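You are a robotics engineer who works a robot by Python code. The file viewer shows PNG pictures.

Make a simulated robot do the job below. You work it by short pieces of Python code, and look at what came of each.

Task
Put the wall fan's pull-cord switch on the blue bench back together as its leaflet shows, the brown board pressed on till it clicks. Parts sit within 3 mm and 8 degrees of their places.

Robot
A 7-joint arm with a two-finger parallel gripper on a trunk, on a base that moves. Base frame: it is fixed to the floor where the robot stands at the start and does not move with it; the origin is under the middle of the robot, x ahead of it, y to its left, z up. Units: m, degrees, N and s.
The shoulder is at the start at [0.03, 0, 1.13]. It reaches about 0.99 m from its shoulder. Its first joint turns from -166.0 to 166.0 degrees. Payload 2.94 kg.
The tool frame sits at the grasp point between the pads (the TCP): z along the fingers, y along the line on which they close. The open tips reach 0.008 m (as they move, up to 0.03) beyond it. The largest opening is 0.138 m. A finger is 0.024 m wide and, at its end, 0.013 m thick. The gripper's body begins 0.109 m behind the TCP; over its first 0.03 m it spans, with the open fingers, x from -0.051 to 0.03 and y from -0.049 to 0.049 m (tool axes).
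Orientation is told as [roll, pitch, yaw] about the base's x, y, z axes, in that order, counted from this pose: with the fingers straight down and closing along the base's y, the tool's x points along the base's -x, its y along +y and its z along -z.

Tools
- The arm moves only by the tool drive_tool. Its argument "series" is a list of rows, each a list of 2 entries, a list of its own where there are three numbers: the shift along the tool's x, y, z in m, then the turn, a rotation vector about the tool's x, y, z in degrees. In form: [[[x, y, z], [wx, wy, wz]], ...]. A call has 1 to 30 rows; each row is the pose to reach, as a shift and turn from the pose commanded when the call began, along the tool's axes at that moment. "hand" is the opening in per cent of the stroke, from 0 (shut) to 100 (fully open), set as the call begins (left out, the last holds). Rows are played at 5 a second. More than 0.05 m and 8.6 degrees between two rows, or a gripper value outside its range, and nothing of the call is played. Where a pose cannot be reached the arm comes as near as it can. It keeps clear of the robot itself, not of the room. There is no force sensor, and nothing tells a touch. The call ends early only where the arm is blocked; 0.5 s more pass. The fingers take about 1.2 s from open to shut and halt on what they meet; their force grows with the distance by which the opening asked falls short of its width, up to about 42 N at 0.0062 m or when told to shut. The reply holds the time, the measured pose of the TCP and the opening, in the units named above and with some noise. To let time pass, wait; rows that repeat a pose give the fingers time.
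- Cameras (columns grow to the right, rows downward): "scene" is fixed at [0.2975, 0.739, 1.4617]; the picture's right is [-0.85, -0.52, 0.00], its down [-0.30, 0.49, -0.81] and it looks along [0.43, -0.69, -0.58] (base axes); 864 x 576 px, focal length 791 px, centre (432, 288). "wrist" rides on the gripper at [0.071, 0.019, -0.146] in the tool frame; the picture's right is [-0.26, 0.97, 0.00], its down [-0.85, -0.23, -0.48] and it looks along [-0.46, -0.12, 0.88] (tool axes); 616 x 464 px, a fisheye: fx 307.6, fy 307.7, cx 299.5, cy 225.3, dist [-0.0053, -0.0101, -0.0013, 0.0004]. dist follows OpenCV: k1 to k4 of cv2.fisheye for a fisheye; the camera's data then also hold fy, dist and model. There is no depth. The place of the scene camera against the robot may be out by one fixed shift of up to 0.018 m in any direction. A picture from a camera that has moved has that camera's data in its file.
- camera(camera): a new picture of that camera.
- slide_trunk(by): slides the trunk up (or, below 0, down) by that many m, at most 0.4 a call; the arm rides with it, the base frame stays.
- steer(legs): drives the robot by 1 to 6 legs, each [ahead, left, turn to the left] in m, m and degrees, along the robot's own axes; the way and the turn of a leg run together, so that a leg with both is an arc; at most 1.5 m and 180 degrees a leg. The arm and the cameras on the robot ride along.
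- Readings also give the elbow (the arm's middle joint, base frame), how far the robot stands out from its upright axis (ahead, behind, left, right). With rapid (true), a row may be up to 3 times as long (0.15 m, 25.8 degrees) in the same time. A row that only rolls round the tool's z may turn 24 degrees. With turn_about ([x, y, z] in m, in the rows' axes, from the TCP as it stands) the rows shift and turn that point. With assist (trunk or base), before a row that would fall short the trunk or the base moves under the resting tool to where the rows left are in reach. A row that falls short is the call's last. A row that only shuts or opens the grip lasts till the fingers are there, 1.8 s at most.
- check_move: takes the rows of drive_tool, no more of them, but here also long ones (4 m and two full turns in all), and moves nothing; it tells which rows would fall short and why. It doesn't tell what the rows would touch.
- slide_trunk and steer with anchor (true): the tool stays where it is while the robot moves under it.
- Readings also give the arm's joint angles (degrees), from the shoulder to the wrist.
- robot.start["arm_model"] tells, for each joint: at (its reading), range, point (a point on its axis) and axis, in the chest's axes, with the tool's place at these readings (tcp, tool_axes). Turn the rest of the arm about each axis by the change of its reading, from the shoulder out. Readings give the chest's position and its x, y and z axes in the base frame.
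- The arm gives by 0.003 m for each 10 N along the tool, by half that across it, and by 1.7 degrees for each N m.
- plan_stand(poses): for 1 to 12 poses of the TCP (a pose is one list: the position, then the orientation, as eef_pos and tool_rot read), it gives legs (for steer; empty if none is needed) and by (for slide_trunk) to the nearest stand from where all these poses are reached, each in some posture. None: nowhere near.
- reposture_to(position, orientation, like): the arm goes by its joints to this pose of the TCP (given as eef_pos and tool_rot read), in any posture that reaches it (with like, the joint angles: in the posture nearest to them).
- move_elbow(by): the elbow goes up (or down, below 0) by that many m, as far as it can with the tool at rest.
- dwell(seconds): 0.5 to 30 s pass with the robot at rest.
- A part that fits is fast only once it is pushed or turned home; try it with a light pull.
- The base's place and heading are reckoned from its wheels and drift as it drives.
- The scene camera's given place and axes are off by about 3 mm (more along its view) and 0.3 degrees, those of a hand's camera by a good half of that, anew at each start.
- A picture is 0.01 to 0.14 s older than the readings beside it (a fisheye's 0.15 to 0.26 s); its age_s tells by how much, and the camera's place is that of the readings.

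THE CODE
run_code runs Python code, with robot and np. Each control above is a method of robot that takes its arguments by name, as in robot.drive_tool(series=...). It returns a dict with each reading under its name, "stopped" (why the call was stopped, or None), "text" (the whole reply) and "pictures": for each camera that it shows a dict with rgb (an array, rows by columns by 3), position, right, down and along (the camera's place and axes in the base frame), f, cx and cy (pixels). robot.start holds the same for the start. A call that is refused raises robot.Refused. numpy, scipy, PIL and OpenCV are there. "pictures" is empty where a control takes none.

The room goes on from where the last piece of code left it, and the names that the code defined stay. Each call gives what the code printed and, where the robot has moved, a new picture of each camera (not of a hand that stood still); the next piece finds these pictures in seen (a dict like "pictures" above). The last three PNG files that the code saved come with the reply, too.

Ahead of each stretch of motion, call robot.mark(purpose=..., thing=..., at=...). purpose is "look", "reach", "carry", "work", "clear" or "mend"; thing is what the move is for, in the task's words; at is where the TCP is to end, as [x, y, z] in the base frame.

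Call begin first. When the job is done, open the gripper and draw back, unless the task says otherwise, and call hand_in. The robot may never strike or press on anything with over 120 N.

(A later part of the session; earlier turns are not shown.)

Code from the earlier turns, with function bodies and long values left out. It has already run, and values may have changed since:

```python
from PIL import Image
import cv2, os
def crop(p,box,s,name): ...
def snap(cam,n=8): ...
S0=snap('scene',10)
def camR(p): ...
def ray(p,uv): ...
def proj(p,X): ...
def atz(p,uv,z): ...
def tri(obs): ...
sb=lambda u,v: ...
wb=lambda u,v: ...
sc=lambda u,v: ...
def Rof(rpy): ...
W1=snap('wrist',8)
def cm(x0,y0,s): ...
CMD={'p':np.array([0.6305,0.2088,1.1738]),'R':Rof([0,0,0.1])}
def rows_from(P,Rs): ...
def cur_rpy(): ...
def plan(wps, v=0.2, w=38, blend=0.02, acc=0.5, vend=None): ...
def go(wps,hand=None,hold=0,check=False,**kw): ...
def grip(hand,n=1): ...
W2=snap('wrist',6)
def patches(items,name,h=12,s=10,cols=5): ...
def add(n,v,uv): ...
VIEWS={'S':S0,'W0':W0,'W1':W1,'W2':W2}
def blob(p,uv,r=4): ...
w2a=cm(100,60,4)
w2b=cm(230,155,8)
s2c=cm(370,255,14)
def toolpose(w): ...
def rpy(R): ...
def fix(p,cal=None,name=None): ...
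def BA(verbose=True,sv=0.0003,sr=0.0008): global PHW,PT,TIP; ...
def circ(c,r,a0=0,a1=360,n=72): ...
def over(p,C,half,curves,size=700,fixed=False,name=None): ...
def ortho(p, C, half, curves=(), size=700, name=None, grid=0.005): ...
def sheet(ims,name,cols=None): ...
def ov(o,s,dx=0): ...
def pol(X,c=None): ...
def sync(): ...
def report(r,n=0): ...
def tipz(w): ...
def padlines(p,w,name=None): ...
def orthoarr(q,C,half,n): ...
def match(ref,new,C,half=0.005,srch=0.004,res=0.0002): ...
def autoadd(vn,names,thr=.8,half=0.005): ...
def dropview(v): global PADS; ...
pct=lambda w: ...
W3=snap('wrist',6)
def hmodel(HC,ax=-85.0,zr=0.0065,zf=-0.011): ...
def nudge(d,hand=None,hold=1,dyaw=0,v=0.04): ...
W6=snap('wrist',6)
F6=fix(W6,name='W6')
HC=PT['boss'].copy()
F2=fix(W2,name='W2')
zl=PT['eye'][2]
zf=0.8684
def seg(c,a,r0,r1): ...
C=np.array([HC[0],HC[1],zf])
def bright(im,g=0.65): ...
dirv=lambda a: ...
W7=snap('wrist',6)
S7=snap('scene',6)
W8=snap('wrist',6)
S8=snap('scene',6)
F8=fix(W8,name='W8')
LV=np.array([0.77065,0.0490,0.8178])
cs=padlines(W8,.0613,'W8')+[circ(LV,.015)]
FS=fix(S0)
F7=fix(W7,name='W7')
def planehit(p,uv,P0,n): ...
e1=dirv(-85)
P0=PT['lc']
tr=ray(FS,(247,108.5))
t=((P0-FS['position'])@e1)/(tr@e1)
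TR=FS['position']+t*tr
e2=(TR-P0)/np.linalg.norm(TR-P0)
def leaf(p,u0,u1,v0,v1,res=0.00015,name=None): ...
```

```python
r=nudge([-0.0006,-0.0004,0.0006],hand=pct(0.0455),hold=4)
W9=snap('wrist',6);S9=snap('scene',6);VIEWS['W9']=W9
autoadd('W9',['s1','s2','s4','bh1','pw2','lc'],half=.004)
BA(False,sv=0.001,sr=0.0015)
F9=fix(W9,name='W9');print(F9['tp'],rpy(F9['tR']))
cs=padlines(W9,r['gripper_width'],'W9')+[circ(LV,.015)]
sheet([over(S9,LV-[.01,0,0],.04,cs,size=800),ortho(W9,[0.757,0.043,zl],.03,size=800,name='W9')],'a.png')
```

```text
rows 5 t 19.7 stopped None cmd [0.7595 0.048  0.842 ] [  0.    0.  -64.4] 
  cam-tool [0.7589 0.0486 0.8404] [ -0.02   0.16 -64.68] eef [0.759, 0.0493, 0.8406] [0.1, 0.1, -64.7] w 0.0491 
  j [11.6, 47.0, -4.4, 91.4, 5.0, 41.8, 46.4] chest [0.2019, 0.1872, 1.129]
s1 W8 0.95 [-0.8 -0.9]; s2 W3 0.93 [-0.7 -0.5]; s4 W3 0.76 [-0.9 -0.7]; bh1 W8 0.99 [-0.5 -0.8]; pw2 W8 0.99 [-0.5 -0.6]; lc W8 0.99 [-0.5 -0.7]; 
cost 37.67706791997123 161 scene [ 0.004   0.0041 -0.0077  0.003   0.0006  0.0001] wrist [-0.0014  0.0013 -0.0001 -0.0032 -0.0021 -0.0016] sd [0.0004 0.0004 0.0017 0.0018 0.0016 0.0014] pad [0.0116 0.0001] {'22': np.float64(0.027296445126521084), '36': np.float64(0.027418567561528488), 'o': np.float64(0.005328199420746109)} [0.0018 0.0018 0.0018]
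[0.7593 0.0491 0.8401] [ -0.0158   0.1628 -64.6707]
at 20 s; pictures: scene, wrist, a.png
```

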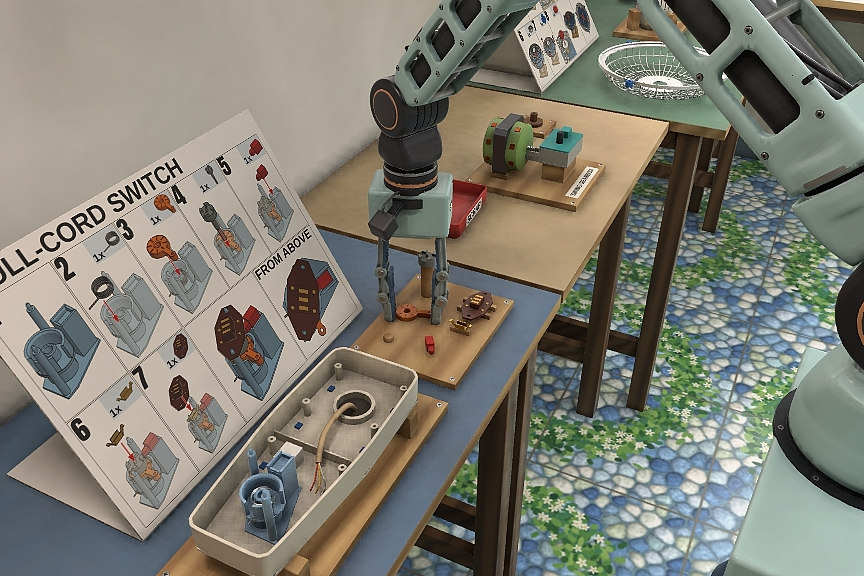

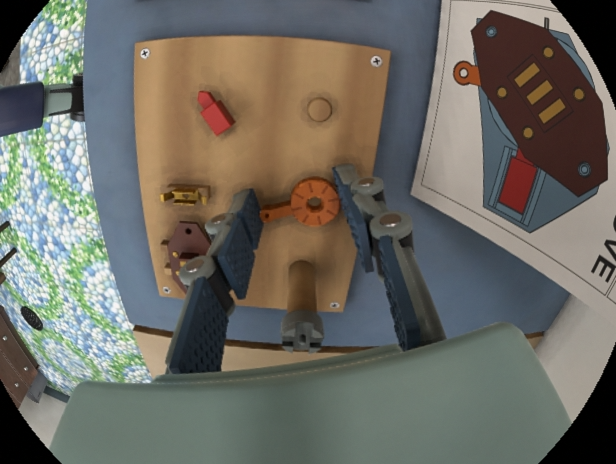

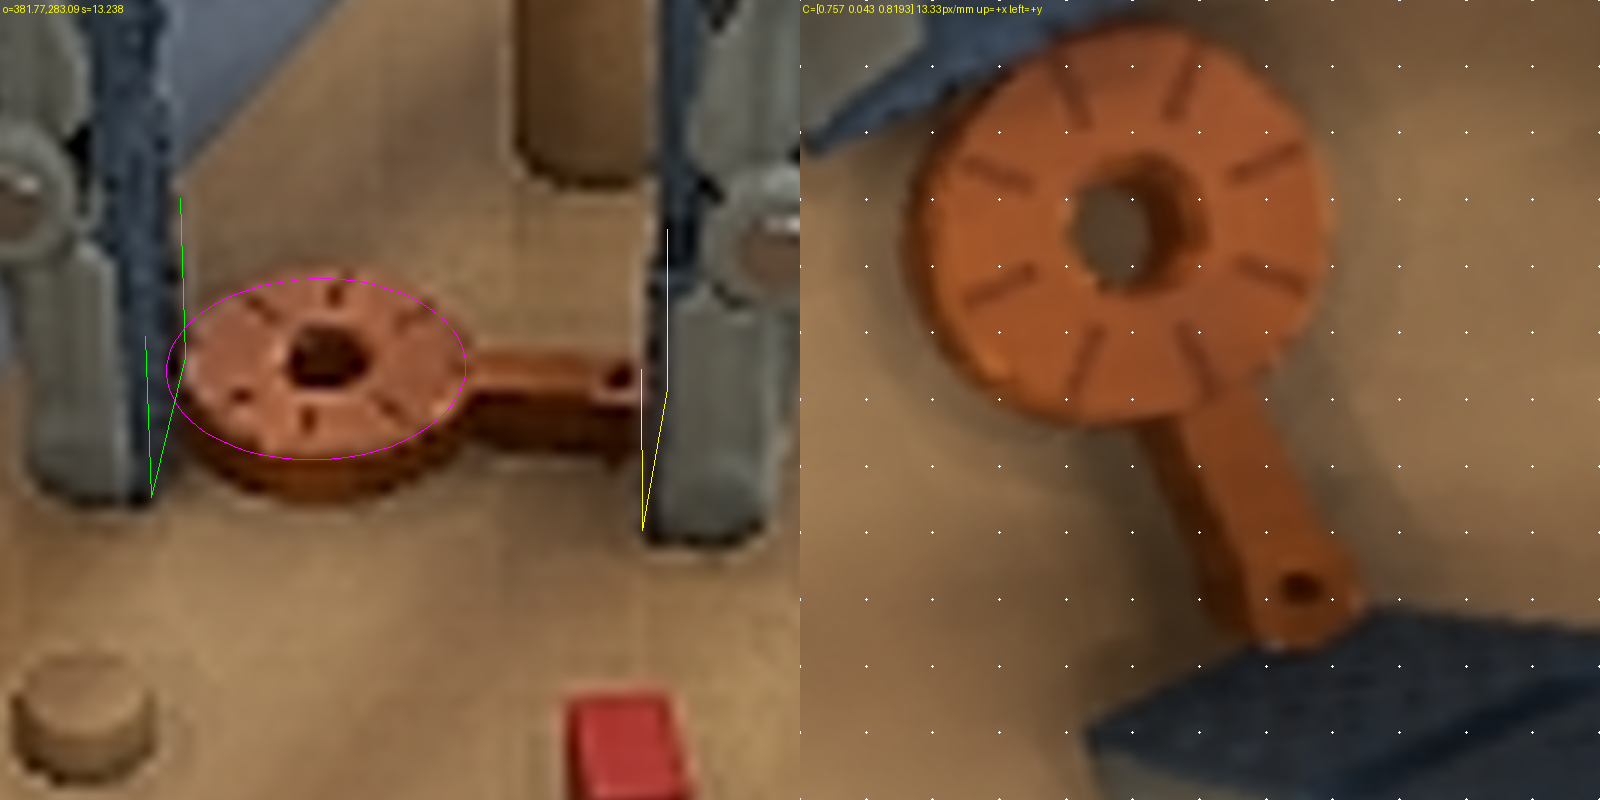

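```python
HC=PT['boss'].copy();print(HC)
lv_t=F9['tR'].T@(np.array([0.7702,0.0477,0.8184])-F9['tp']);ey_t=F9['tR'].T@(np.array([0.7429,0.0355,0.8193])-F9['tp']);print(lv_t,ey_t)
CMD['p']=F9['tp']+[0,0,0.0008]
yaw=-84.0
tp=HC-Rof([0,0,yaw])@lv_t; tp[2]=0.930;print(tp)
robot.mark(purpose="carry",thing="orange lever",at=list(map(float,tp)))
r=go([([CMD['p'][0],CMD['p'][1],0.90],-64.4,0.15),([0.74,0.16,0.965],-70),([tp[0],tp[1]-0.0,0.97],yaw),(tp,yaw,0.08)],blend=0.025,hold=2)
W10=snap('wrist',6);S10=snap('scene',6);VIEWS['W10']=W10
autoadd('W10',['t3','t4','b3','pl1','pl2','shN','twBL','twBR'],half=.004)
BA(False,sv=0.001,sr=0.0015)
F=F10=fix(W10,name='W10');print(F['tp'],rpy(F['tR']));HC=PT['boss'].copy()
lv=F['tp']+F['tR']@lv_t;ey=F['tp']+F['tR']@ey_t;print(lv,HC,pol(ey,lv))
cs=hmodel(HC)+[circ(lv,.015),circ(ey,.0045),circ(lv,.005)]
sheet([over(S10,HC+[0,0,.01],.05,cs,size=1000),over(W10,HC+[-.005,0,.01],.04,cs,size=1000,name='W10')],'a.png')
```

```text
[0.6863 0.4169 0.8793]
[-0.006   0.0092  0.0217] [-0.0053 -0.0207  0.0208]
[0.6765 0.4219 0.93  ]
rows 17 t 23.4 stopped None cmd [0.6765 0.4219 0.93  ] [  0.   0. -84.] 
  cam-tool [0.6775 0.4205 0.9304] [  0.4    0.13 -83.85] eef [0.6776, 0.4204, 0.9287] [0.3, 0.2, -84.0] w 0.0491 
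  j [-31.5, 32.4, -5.0, 100.8, 3.7, 46.6, 108.8] chest [0.202, 0.1872, 1.1288]
t3 W5 0.88 [0.3 1.3]; t4 W5 0.95 [0.7 1.4]; b3 W6 0.54 [-3.8 -2.3]; pl1 W5 0.97 [0.8 1.2]; pl2 W5 0.88 [0.4 1.5]; shN W4 0.5 [0.5 1.2]; twBL W4 0.98 [1.1 1.2]; twBR W4 0.9 [1.3 1.6]; 
cost 39.658666284160674 173 scene [ 0.004   0.0047 -0.0074  0.0031  0.0006 -0.0002] wrist [-0.0014  0.0012 -0.0002 -0.0034 -0.0021 -0.0014] sd [0.0003 0.0004 0.0017 0.0018 0.0016 0.0014] pad [0.0116 0.0001] {'22': np.float64(0.027367929293863606), '36': np.float64(0.02746356944384108), 'o': np.float64(0.0053400522372938596)} [0.0018 0.0018 0.0018]
[0.677  0.4194 0.9301] [  0.4154   0.1121 -83.8742]
[0.6869 0.4145 0.9085] [0.6865 0.4172 0.8792] r=29.9 a=-175.1 X=[0.6571 0.412  0.9091]
at 23 s; pictures: scene, wrist, a.png
```

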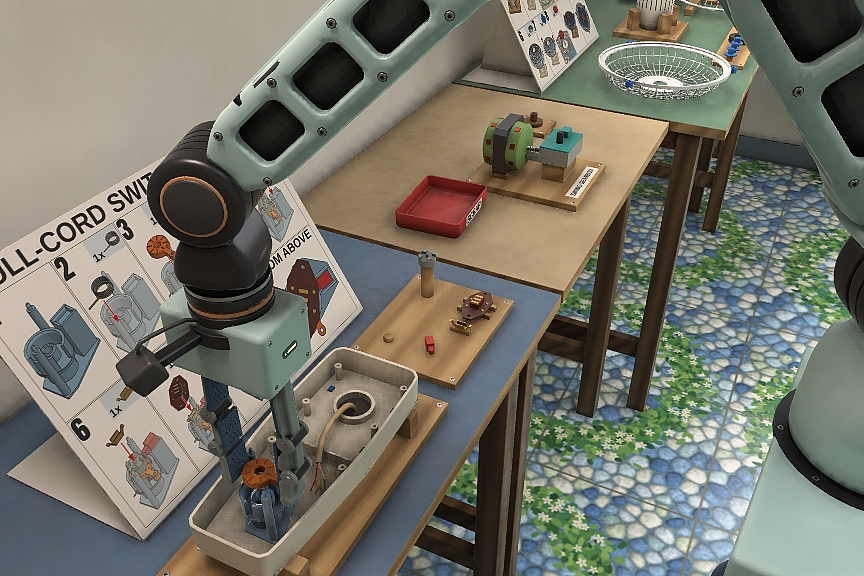

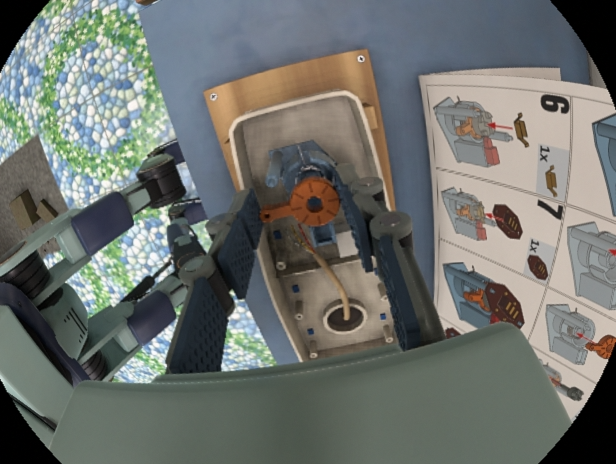

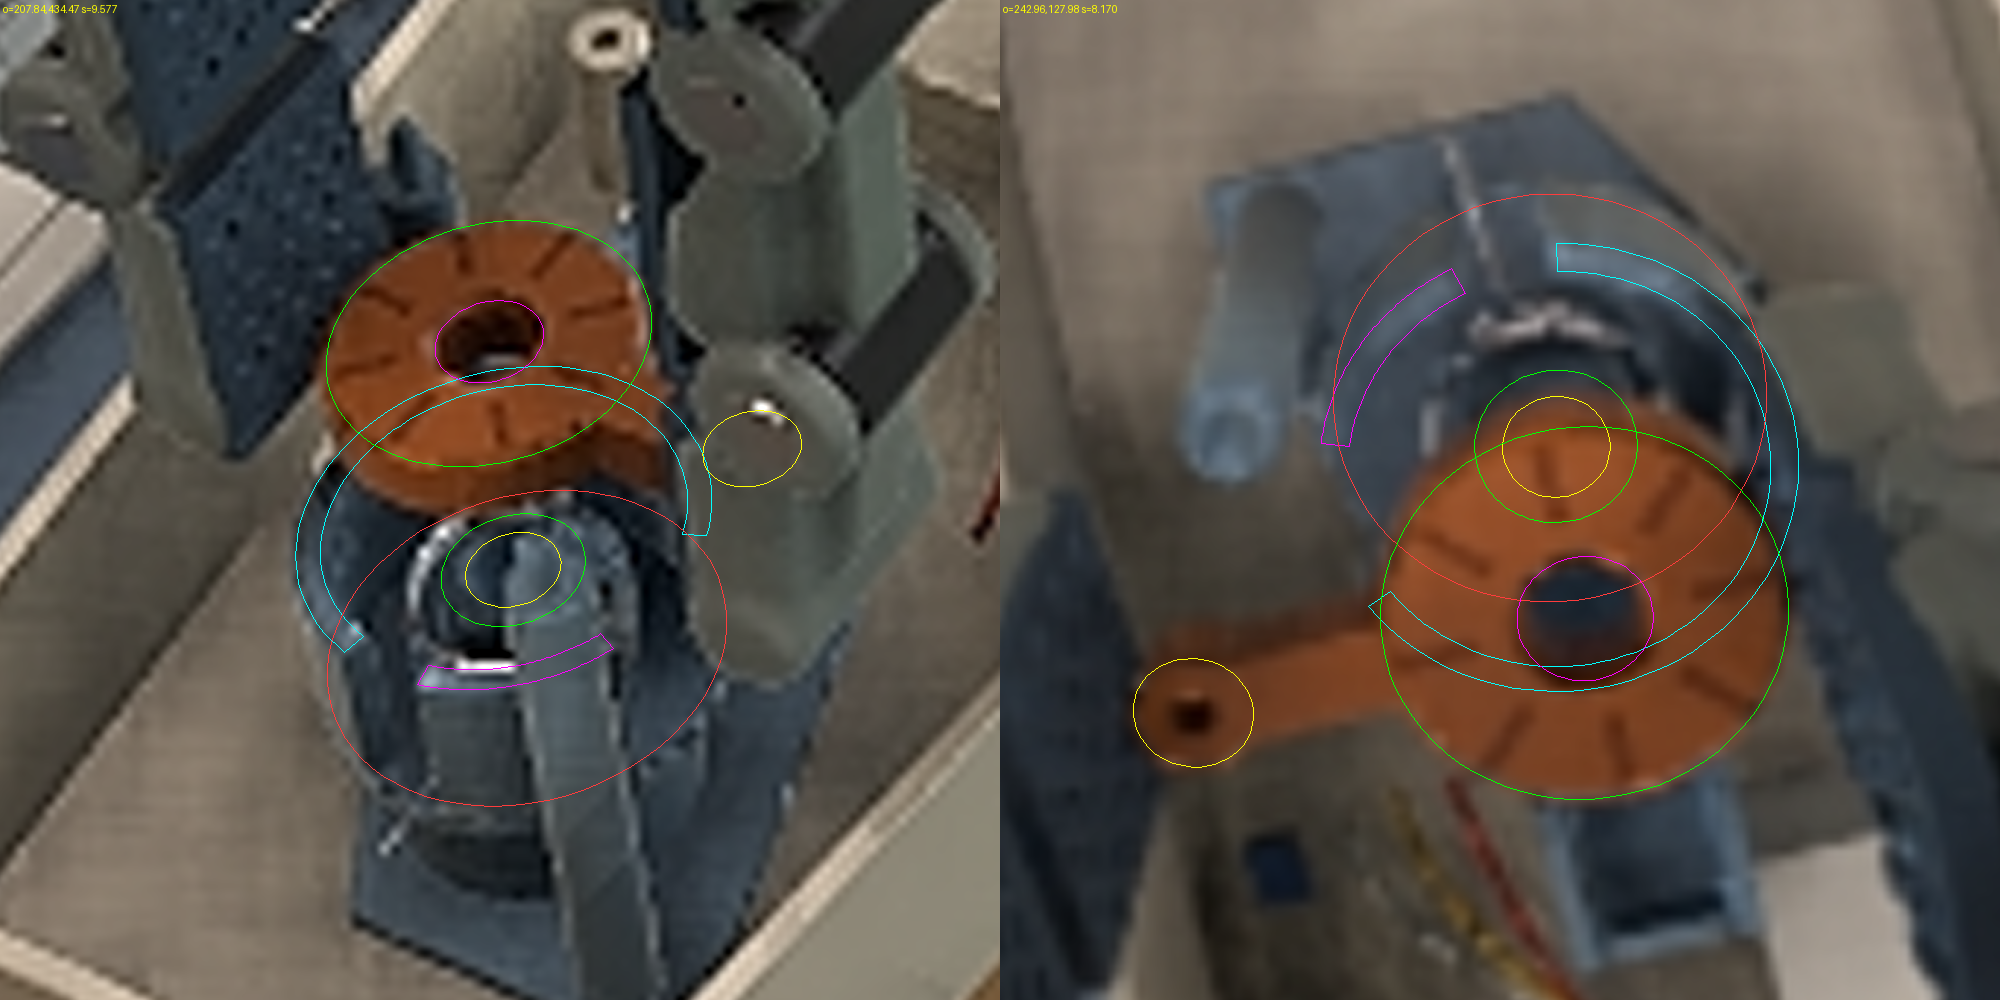

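```python
CMD['p']=F['tp'].copy();CMD['R']=Rof([0.2,0.1,-83.95])
t1=F['tp']+np.r_[(HC-lv)[:2],0]
robot.mark(purpose="carry",thing="orange lever",at=[float(t1[0]),float(t1[1]),0.914])
r=go([([t1[0],t1[1],0.922],-83.9,0.04),([t1[0],t1[1],0.9142],-83.9,0.03)],hold=2,blend=.004)
def look(n,names,half=.004):
    global F,HC,W,S
    W=snap('wrist',6);S=snap('scene',6);VIEWS[n]=W;globals()[n]=W;globals()['S'+n[1:]]=S
    autoadd(n,names,half=half);BA(False,sv=0.001,sr=0.0015)
    F=fix(W,name=n);globals()['F'+n[1:]]=F;HC=PT['boss'].copy();print('tool',F['tp'],rpy(F['tR']),'HC',HC)
HL=['t3','t4','b3','pl1','pl2','shN','twBL','twBR']
look('W11',HL)
lv=F['tp']+F['tR']@lv_t;ey=F['tp']+F['tR']@ey_t;print(lv,pol(ey,lv))
cs=hmodel(HC)[2:4]+[circ(lv,.015),circ(ey,.0045),circ(lv,.005)]
sheet([over(S,HC+[0,0,.01],.04,cs,size=1000),over(W,HC+[-.005,0,.005],.04,cs,size=1000,name='W11')],'a.png')
```

```text
rows 5 t 24.5 stopped None cmd [0.6765 0.4221 0.9142] [  0.    0.  -83.9] 
  cam-tool [0.6768 0.4218 0.9136] [  0.05  -0.03 -83.87] eef [0.6773, 0.4232, 0.9129] [-0.1, 0.0, -83.9] w 0.0491 
  j [-31.8, 34.3, -4.9, 100.6, 3.9, 45.2, 109.0] chest [0.2018, 0.1871, 1.1288]
t3 W5 0.94 [ 0.3 -0.5]; t4 W5 0.93 [ 0.3 -0.4]; b3 W5 0.3 [ 1.5 -0. ]; pl1 W5 0.96 [ 0.3 -0.4]; pl2 W5 0.91 [ 0.4 -0.2]; shN W4 0.68 [-0.  -0.7]; twBL W10 0.97 [ 0.4 -0.5]; twBR W10 0.78 [0.6 0. ]; 
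cost 39.95991361455603 183 scene [ 0.0041  0.0045 -0.0074  0.0031  0.0006 -0.0003] wrist [-0.0014  0.0013 -0.0002 -0.0034 -0.0022 -0.0013] sd [0.0003 0.0004 0.0017 0.0018 0.0016 0.0013] pad [0.0116 0.0001] {'22': np.float64(0.027318071408778274), '36': np.float64(0.027419165173414868), 'o': np.float64(0.0053126893344021524)} [0.0018 0.0018 0.0018]
tool [0.6765 0.4221 0.9136] [  0.0537  -0.0271 -83.8762] HC [0.6865 0.4171 0.8792]
[0.6863 0.4171 0.8919] r=29.9 a=-175.1 X=[0.6565 0.4146 0.8927]
at 25 s; pictures: scene, wrist, a.png
```

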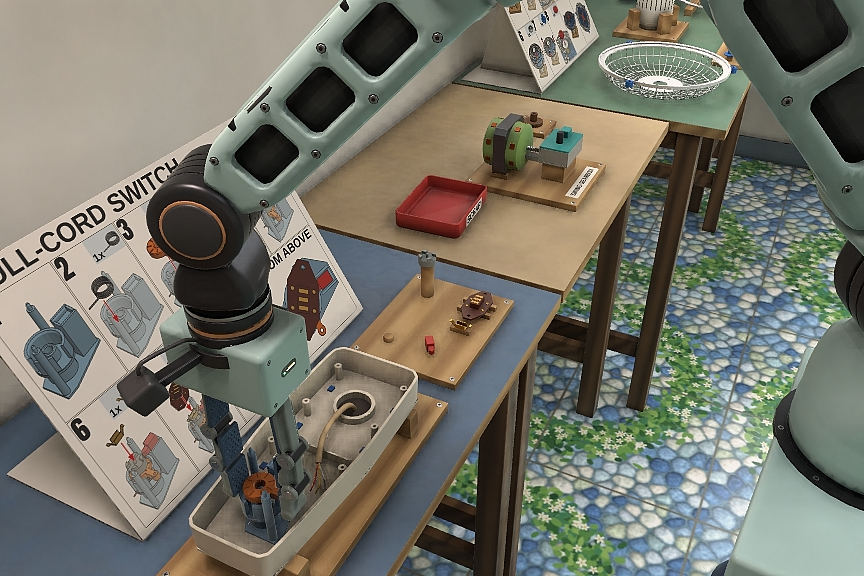

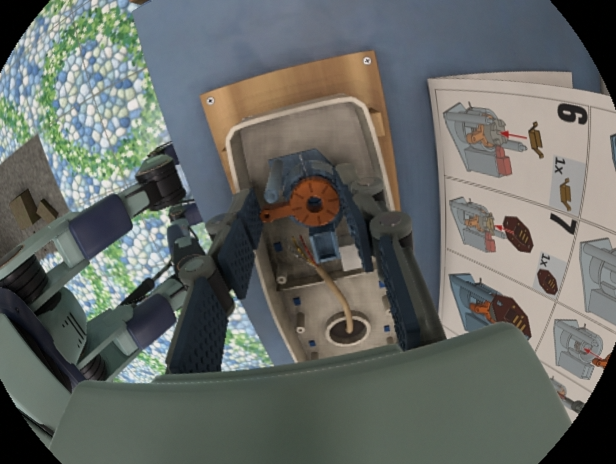

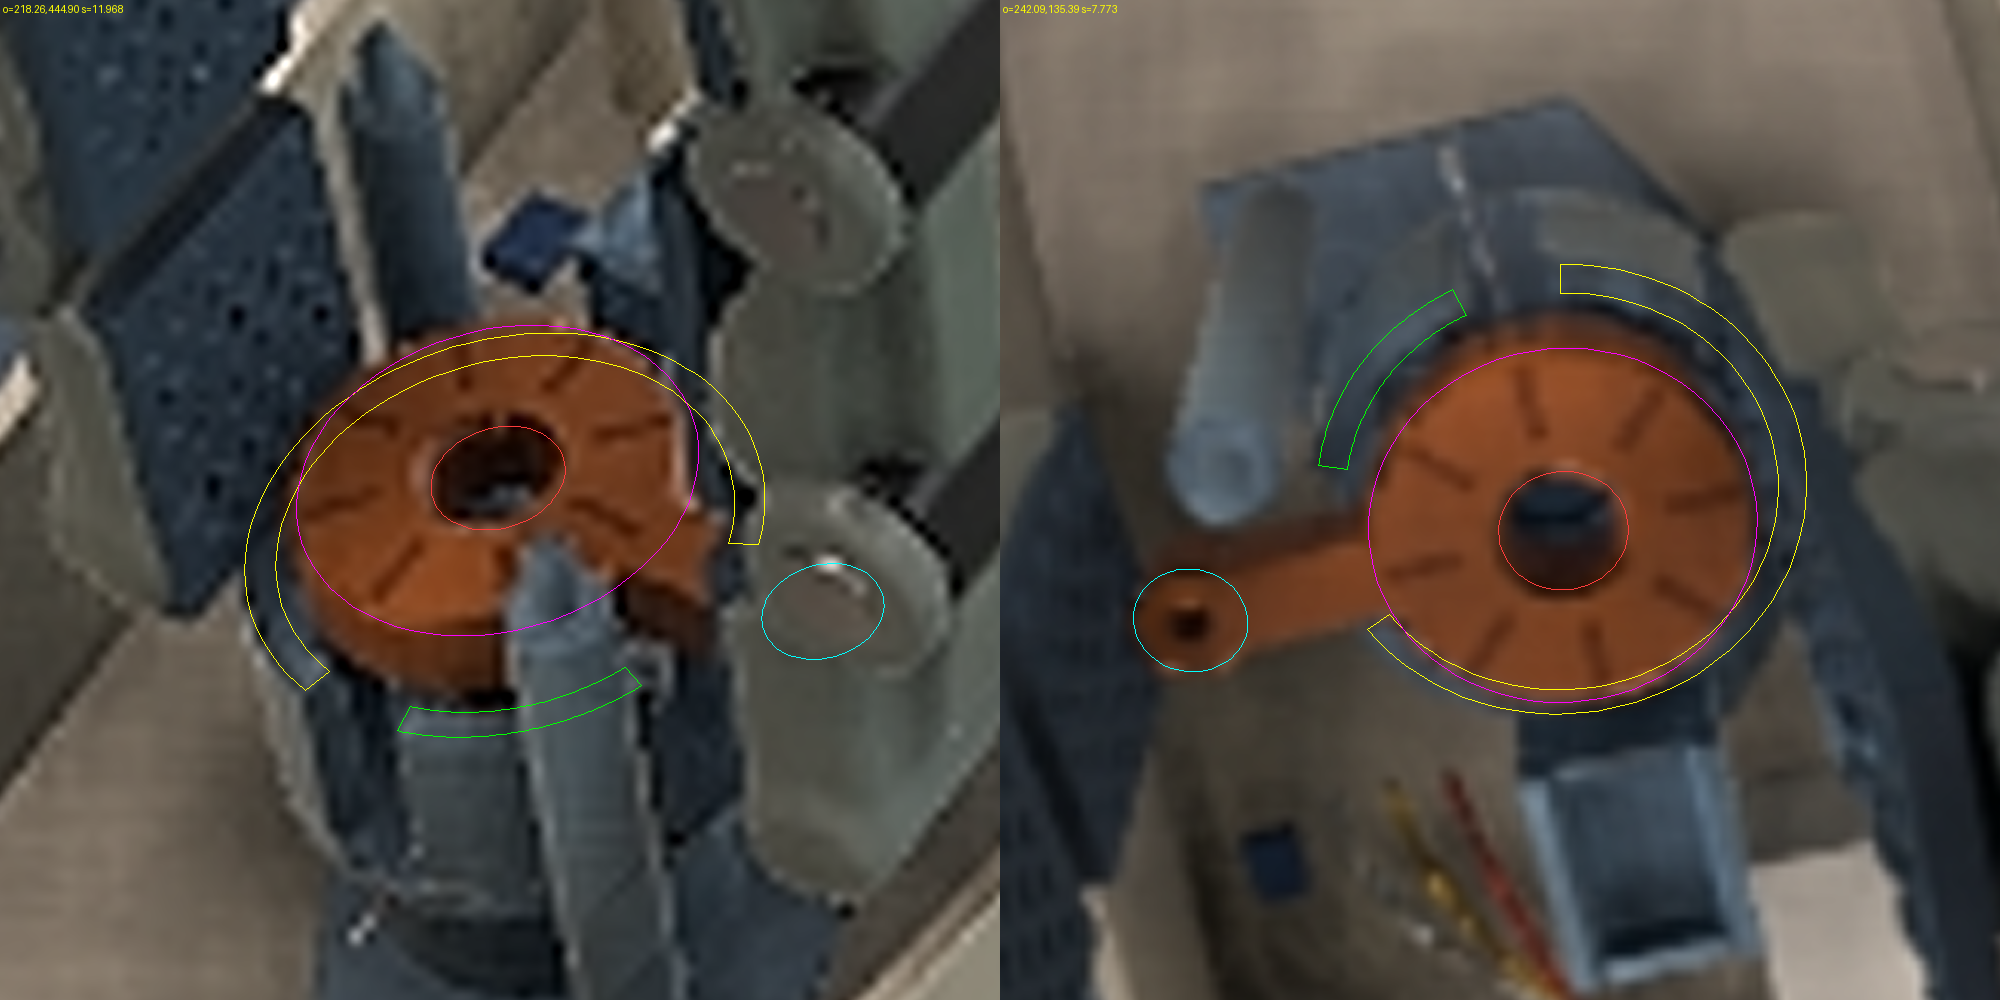

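```python
robot.mark(purpose="clear",thing="orange lever",at=list(map(float,F['tp'])))
r=grip(pct(0.056),3)
look('W12',HL)
lv=HC+[0,0,.007];ey=lv+dirv(185)*.03+[0,0,.001]
cs=hmodel(HC)[2:4]+[circ(lv,.015),circ(ey,.0045),circ(lv,.005)]
sheet([over(S,HC+[0,0,.01],.04,cs,size=1000),over(W,HC+[-.005,0,.005],.04,cs,size=1000,name='W12')],'a.png')
```

```text
rows 3 t 25.5 stopped None cmd [0.6765 0.4221 0.9142] [  0.    0.  -83.9] 
  cam-tool [0.6767 0.4217 0.9136] [  0.04  -0.03 -83.87] eef [0.6772, 0.4231, 0.9128] [-0.1, 0.0, -83.9] w 0.0562 
  j [-31.8, 34.3, -4.9, 100.6, 3.9, 45.3, 109.0] chest [0.2019, 0.1872, 1.1288]
t3 W11 0.98 [ 0.1 -0.4]; t4 W11 0.97 [ 0.1 -0.4]; b3 W5 0.87 [ 0.5 -0.6]; pl1 W11 0.99 [ 0.1 -0.4]; pl2 W11 0.96 [ 0.2 -0.3]; shN W4 0.71 [-0.2 -0.6]; twBL W11 0.99 [ 0.3 -0.5]; twBR W10 0.81 [0.4 0. ]; 
cost 41.05916731765926 197 scene [ 0.0043  0.0045 -0.0075  0.003   0.0006 -0.0004] wrist [-0.0014  0.0013 -0.0002 -0.0034 -0.0021 -0.0012] sd [0.0003 0.0004 0.0017 0.0018 0.0016 0.0013] pad [0.0116 0.0001] {'22': np.float64(0.027296572052824524), '36': np.float64(0.027397967682785632), 'o': np.float64(0.005301686172912398)} [0.0018 0.0018 0.0018]
tool [0.6765 0.422  0.9135] [  0.046   -0.0244 -83.8969] HC [0.6866 0.4171 0.8793]
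at 26 s; pictures: scene, wrist, a.png
```

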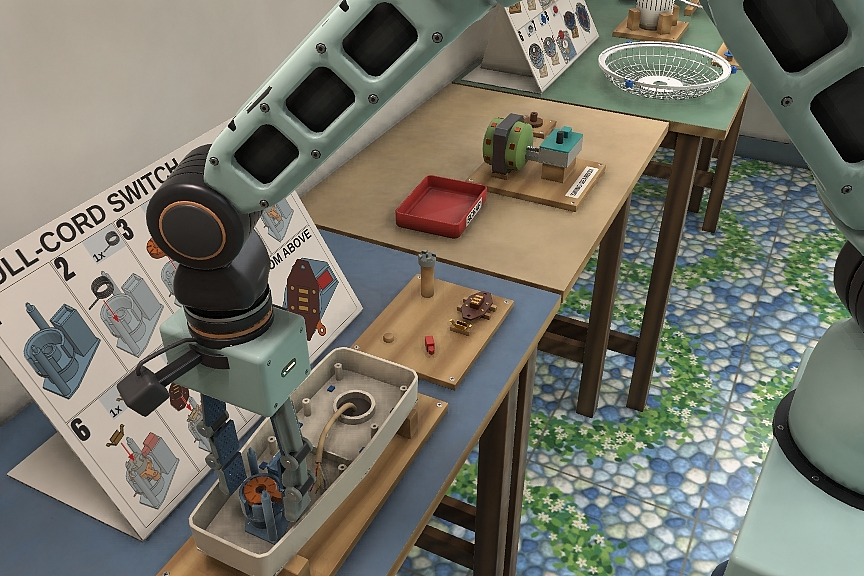

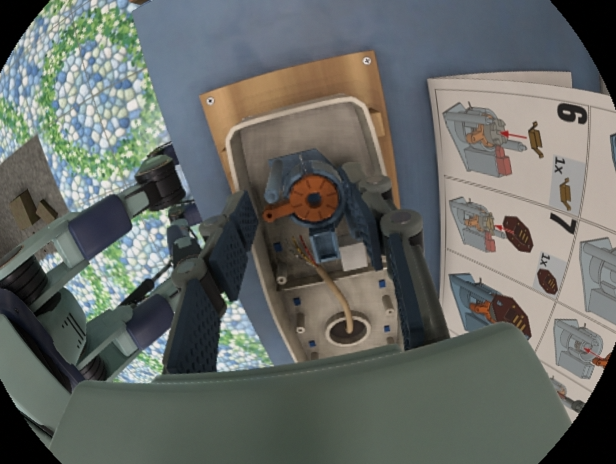

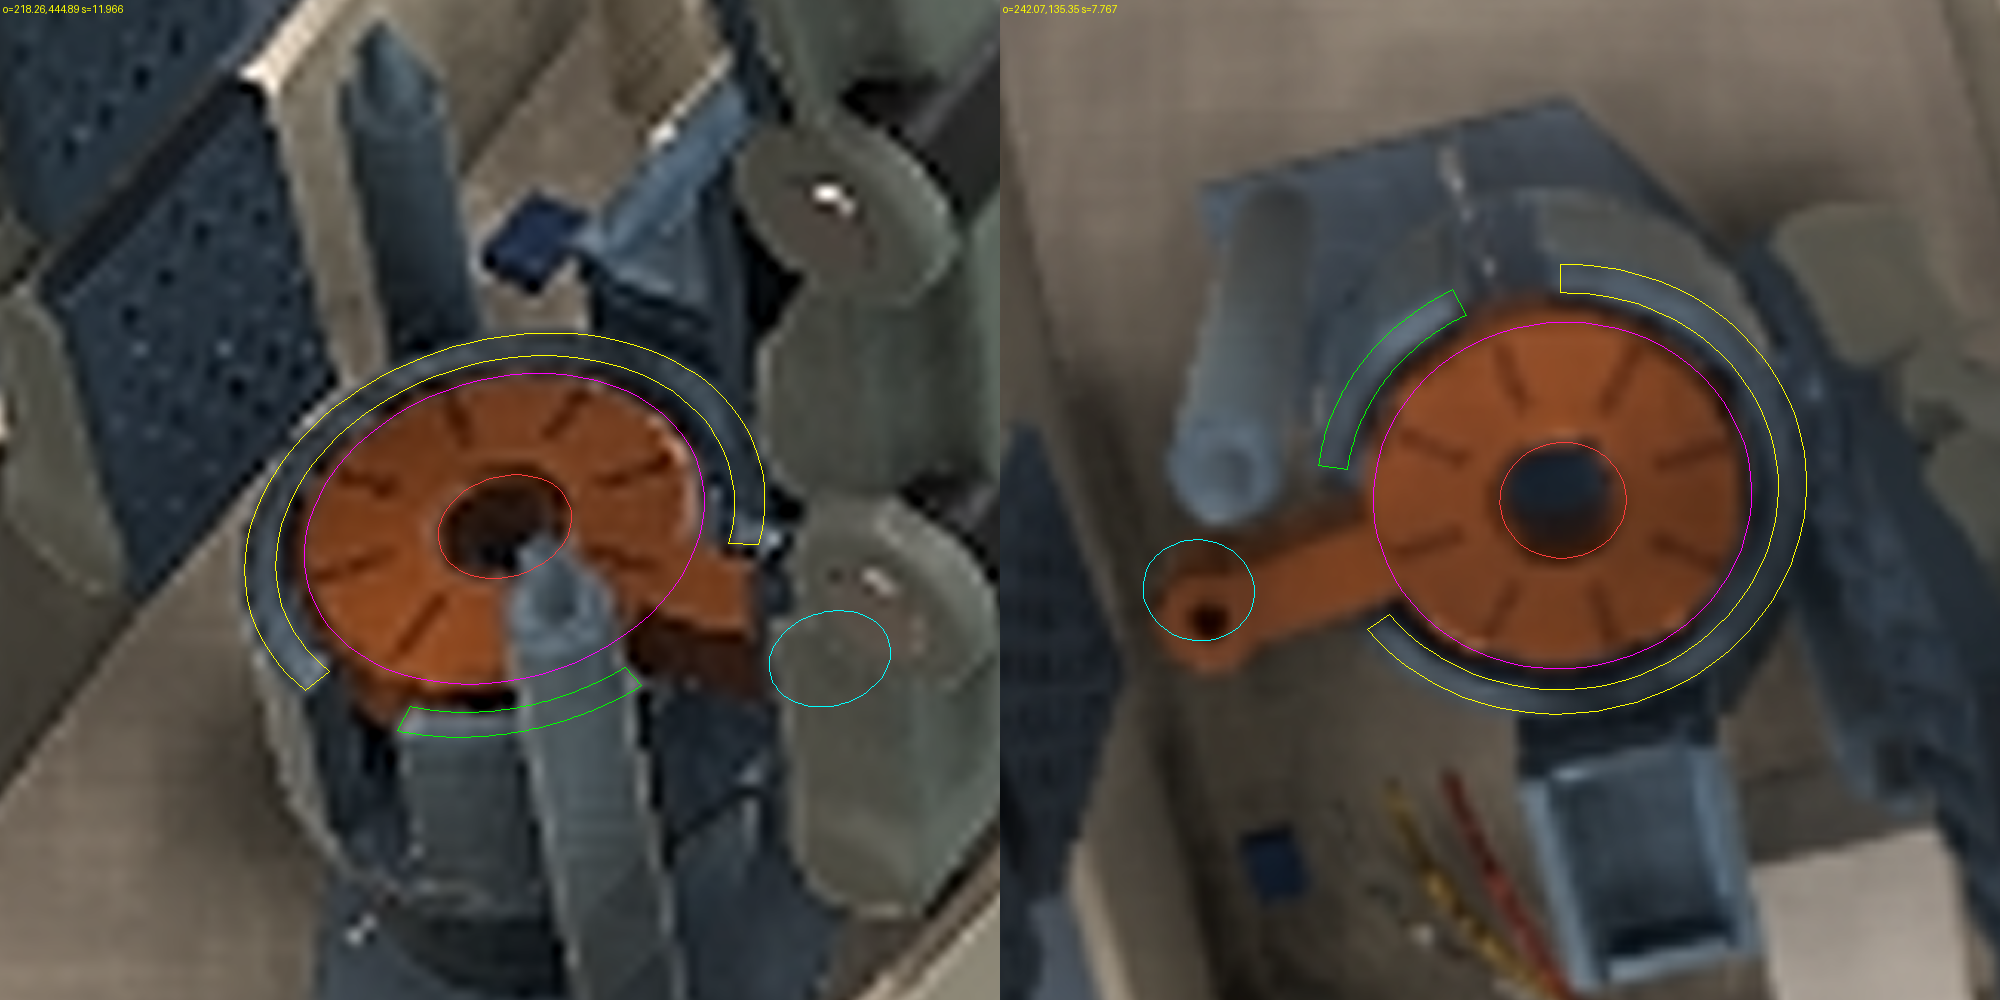

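```python
mw=ov((242.07,135.35),7.767,1000);ms=ov((218.26,444.89),11.966);FS=fix(S0)
c_=atz(F,mw(1561,494),HC[2]+.007);e_=atz(F,mw(1208,619),HC[2]+.008);print(pol(c_),pol(e_,c_),tri([(F,mw(1561,494)),(FS,ms(502,527))]))
sheet([bright(ortho(W12,HC+[-.008,0,.007],.03,[seg(HC,185,0,.04),circ(HC,.015)],size=900,name='W12',grid=0))],'a.png')
ims=[over(P,[0.769,-0.006,0.868],.02,[],size=520,name=n) for P,n in((S0,None),(W2,'W2'),(W3,'W3'),(W7,'W7'),(W8,'W8'),(W1,'W1'))]
sheet([bright(i) for i in ims],'b.png',3)
ims=[leaf(W1,-0.20,0,0.13,0.25,.0002,'W1'),leaf(S0,-0.20,0,0.13,0.25,.0002),leaf(W10,-0.46,-0.26,0.0,0.12,.0002,'W10'),leaf(W12,-0.46,-0.26,0.0,0.12,.0002,'W12')]
sheet(ims,'c.png',2)
```

```text
r=0.6 a=97.7 X=[0.6865 0.4177 0.8863] r=30.2 a=-168.8 X=[0.6569 0.4119 0.8873] (array([0.6865, 0.4177, 0.8866]), [array([-0. ,  0.3]), array([-0.1,  0.2])])
at 26 s; pictures: a.png, b.png, c.png
```

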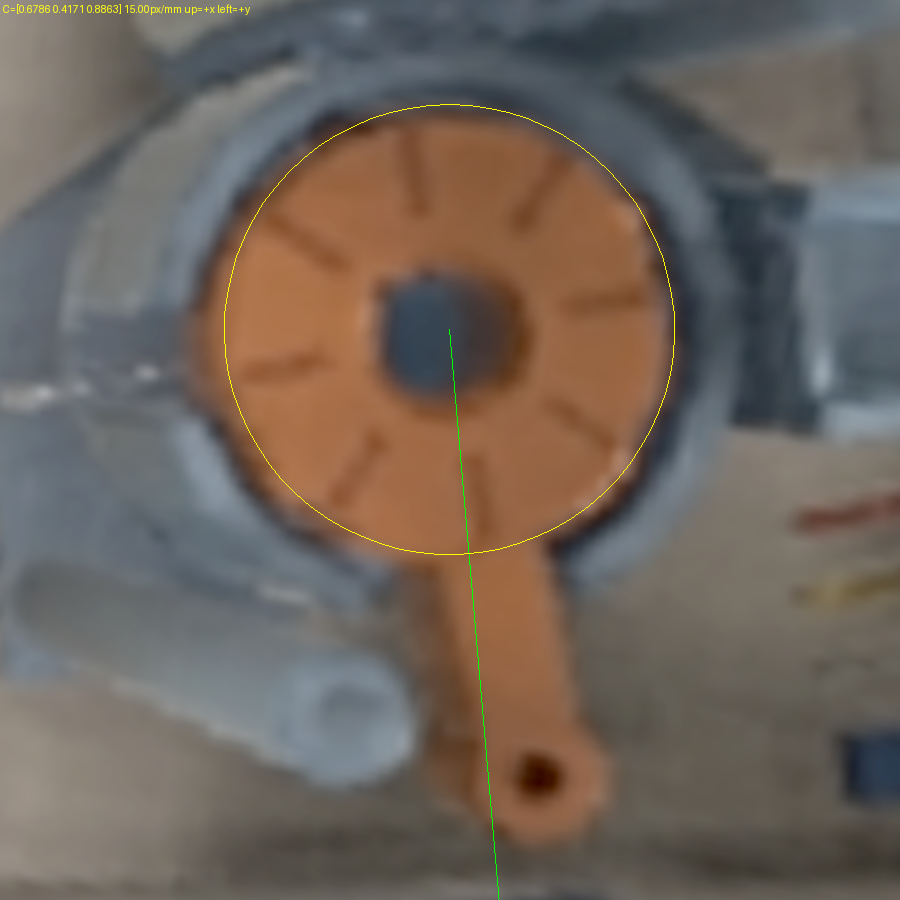

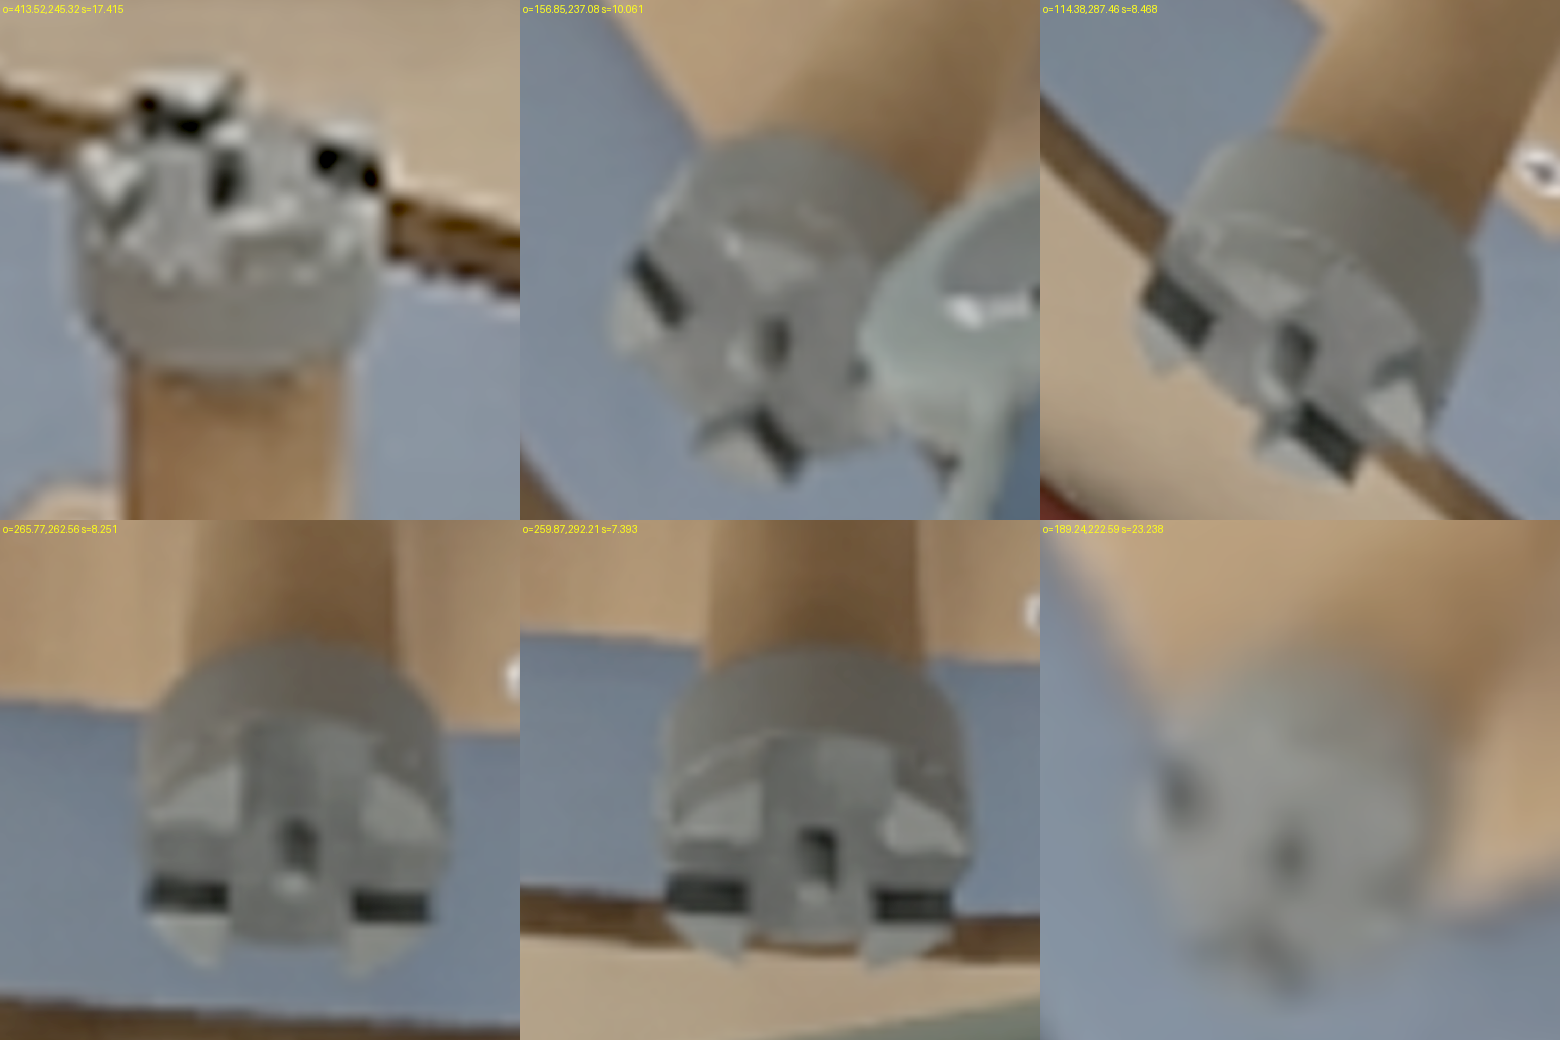

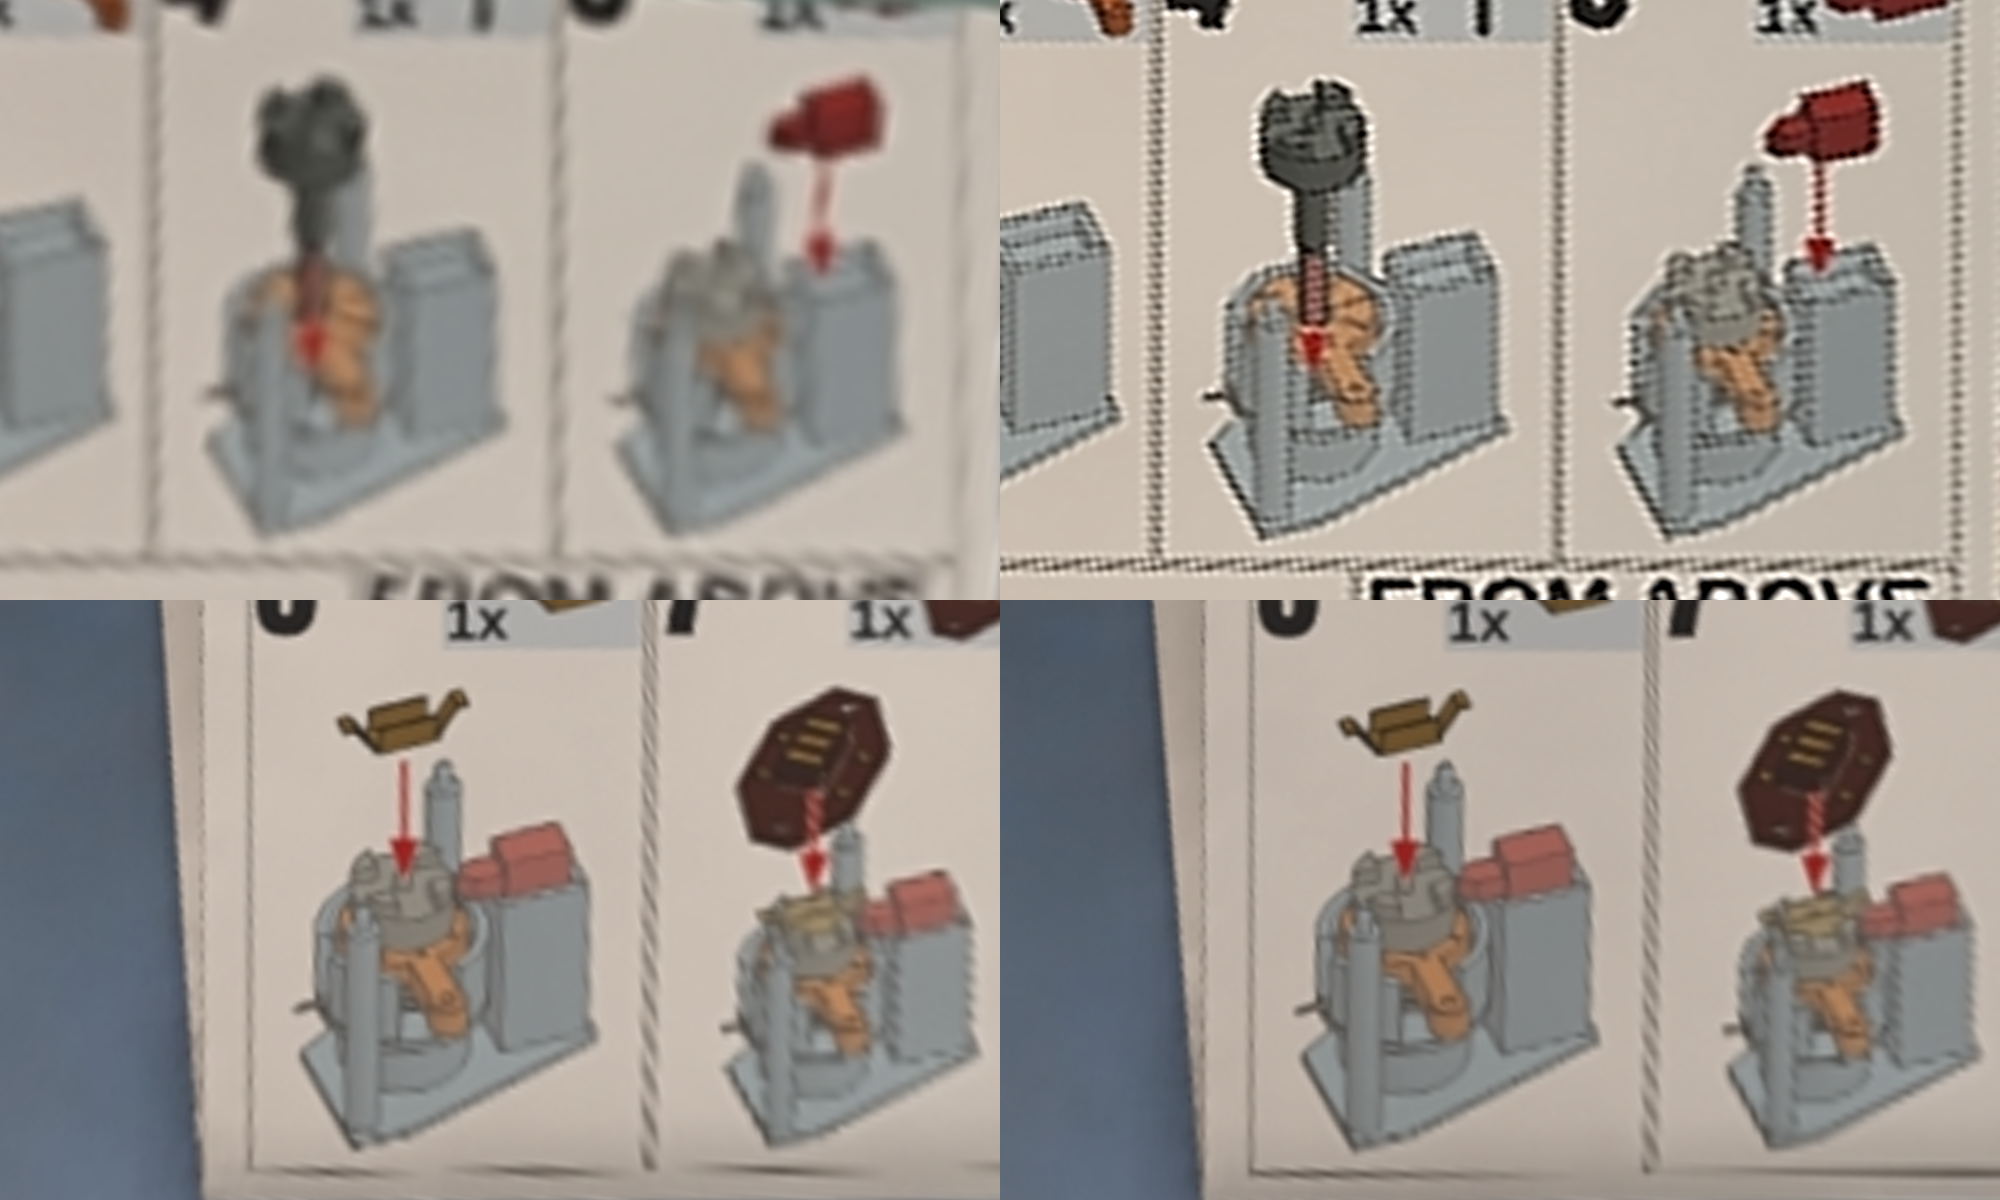

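```python
FF=lambda n:fix(VIEWS[n],name=n)
o={'S':ov((413.52,245.32),17.415),'W2':ov((156.85,237.08),10.061,520),'W3':ov((114.38,287.46),8.468,1040)}
o7=lambda u,v:ov((265.77,262.56),8.251)(u,v-520); o8=lambda u,v:ov((259.87,292.21),7.393,520)(u,v-520)
X,e=tri([(FS,o['S'](230,138)),(FF('W2'),o['W2'](745,355)),(FF('W3'),o['W3'](1275,385)),(FF('W7'),o7(294,884)),(FF('W8'),o8(815,892))]);print(X,e)
RP=X
ims=[bright(ortho(P,[X[0],X[1],z],.016,[circ(X,.011)],size=450,name=n,grid=0)) for z in (X[2],X[2]-.004) for P,n in((S0,None),(W2,'W2'),(W7,'W7'),(W8,'W8'))]
sheet(ims,'a.png',4)
sheet([bright(leaf(W12,-0.42,-0.35,0.04,0.11,.00008,'W12')),bright(leaf(W11,-0.42,-0.35,0.04,0.11,.00008,'W11'))],'b.png')
```

```text
[ 0.7717 -0.007   0.8777] [array([0.3, 0. ]), array([0.4, 1.3]), array([-0.5, -0.4]), array([ 0. , -0.5]), array([-0.2, -0.5])]
at 26 s; pictures: a.png, b.png
```

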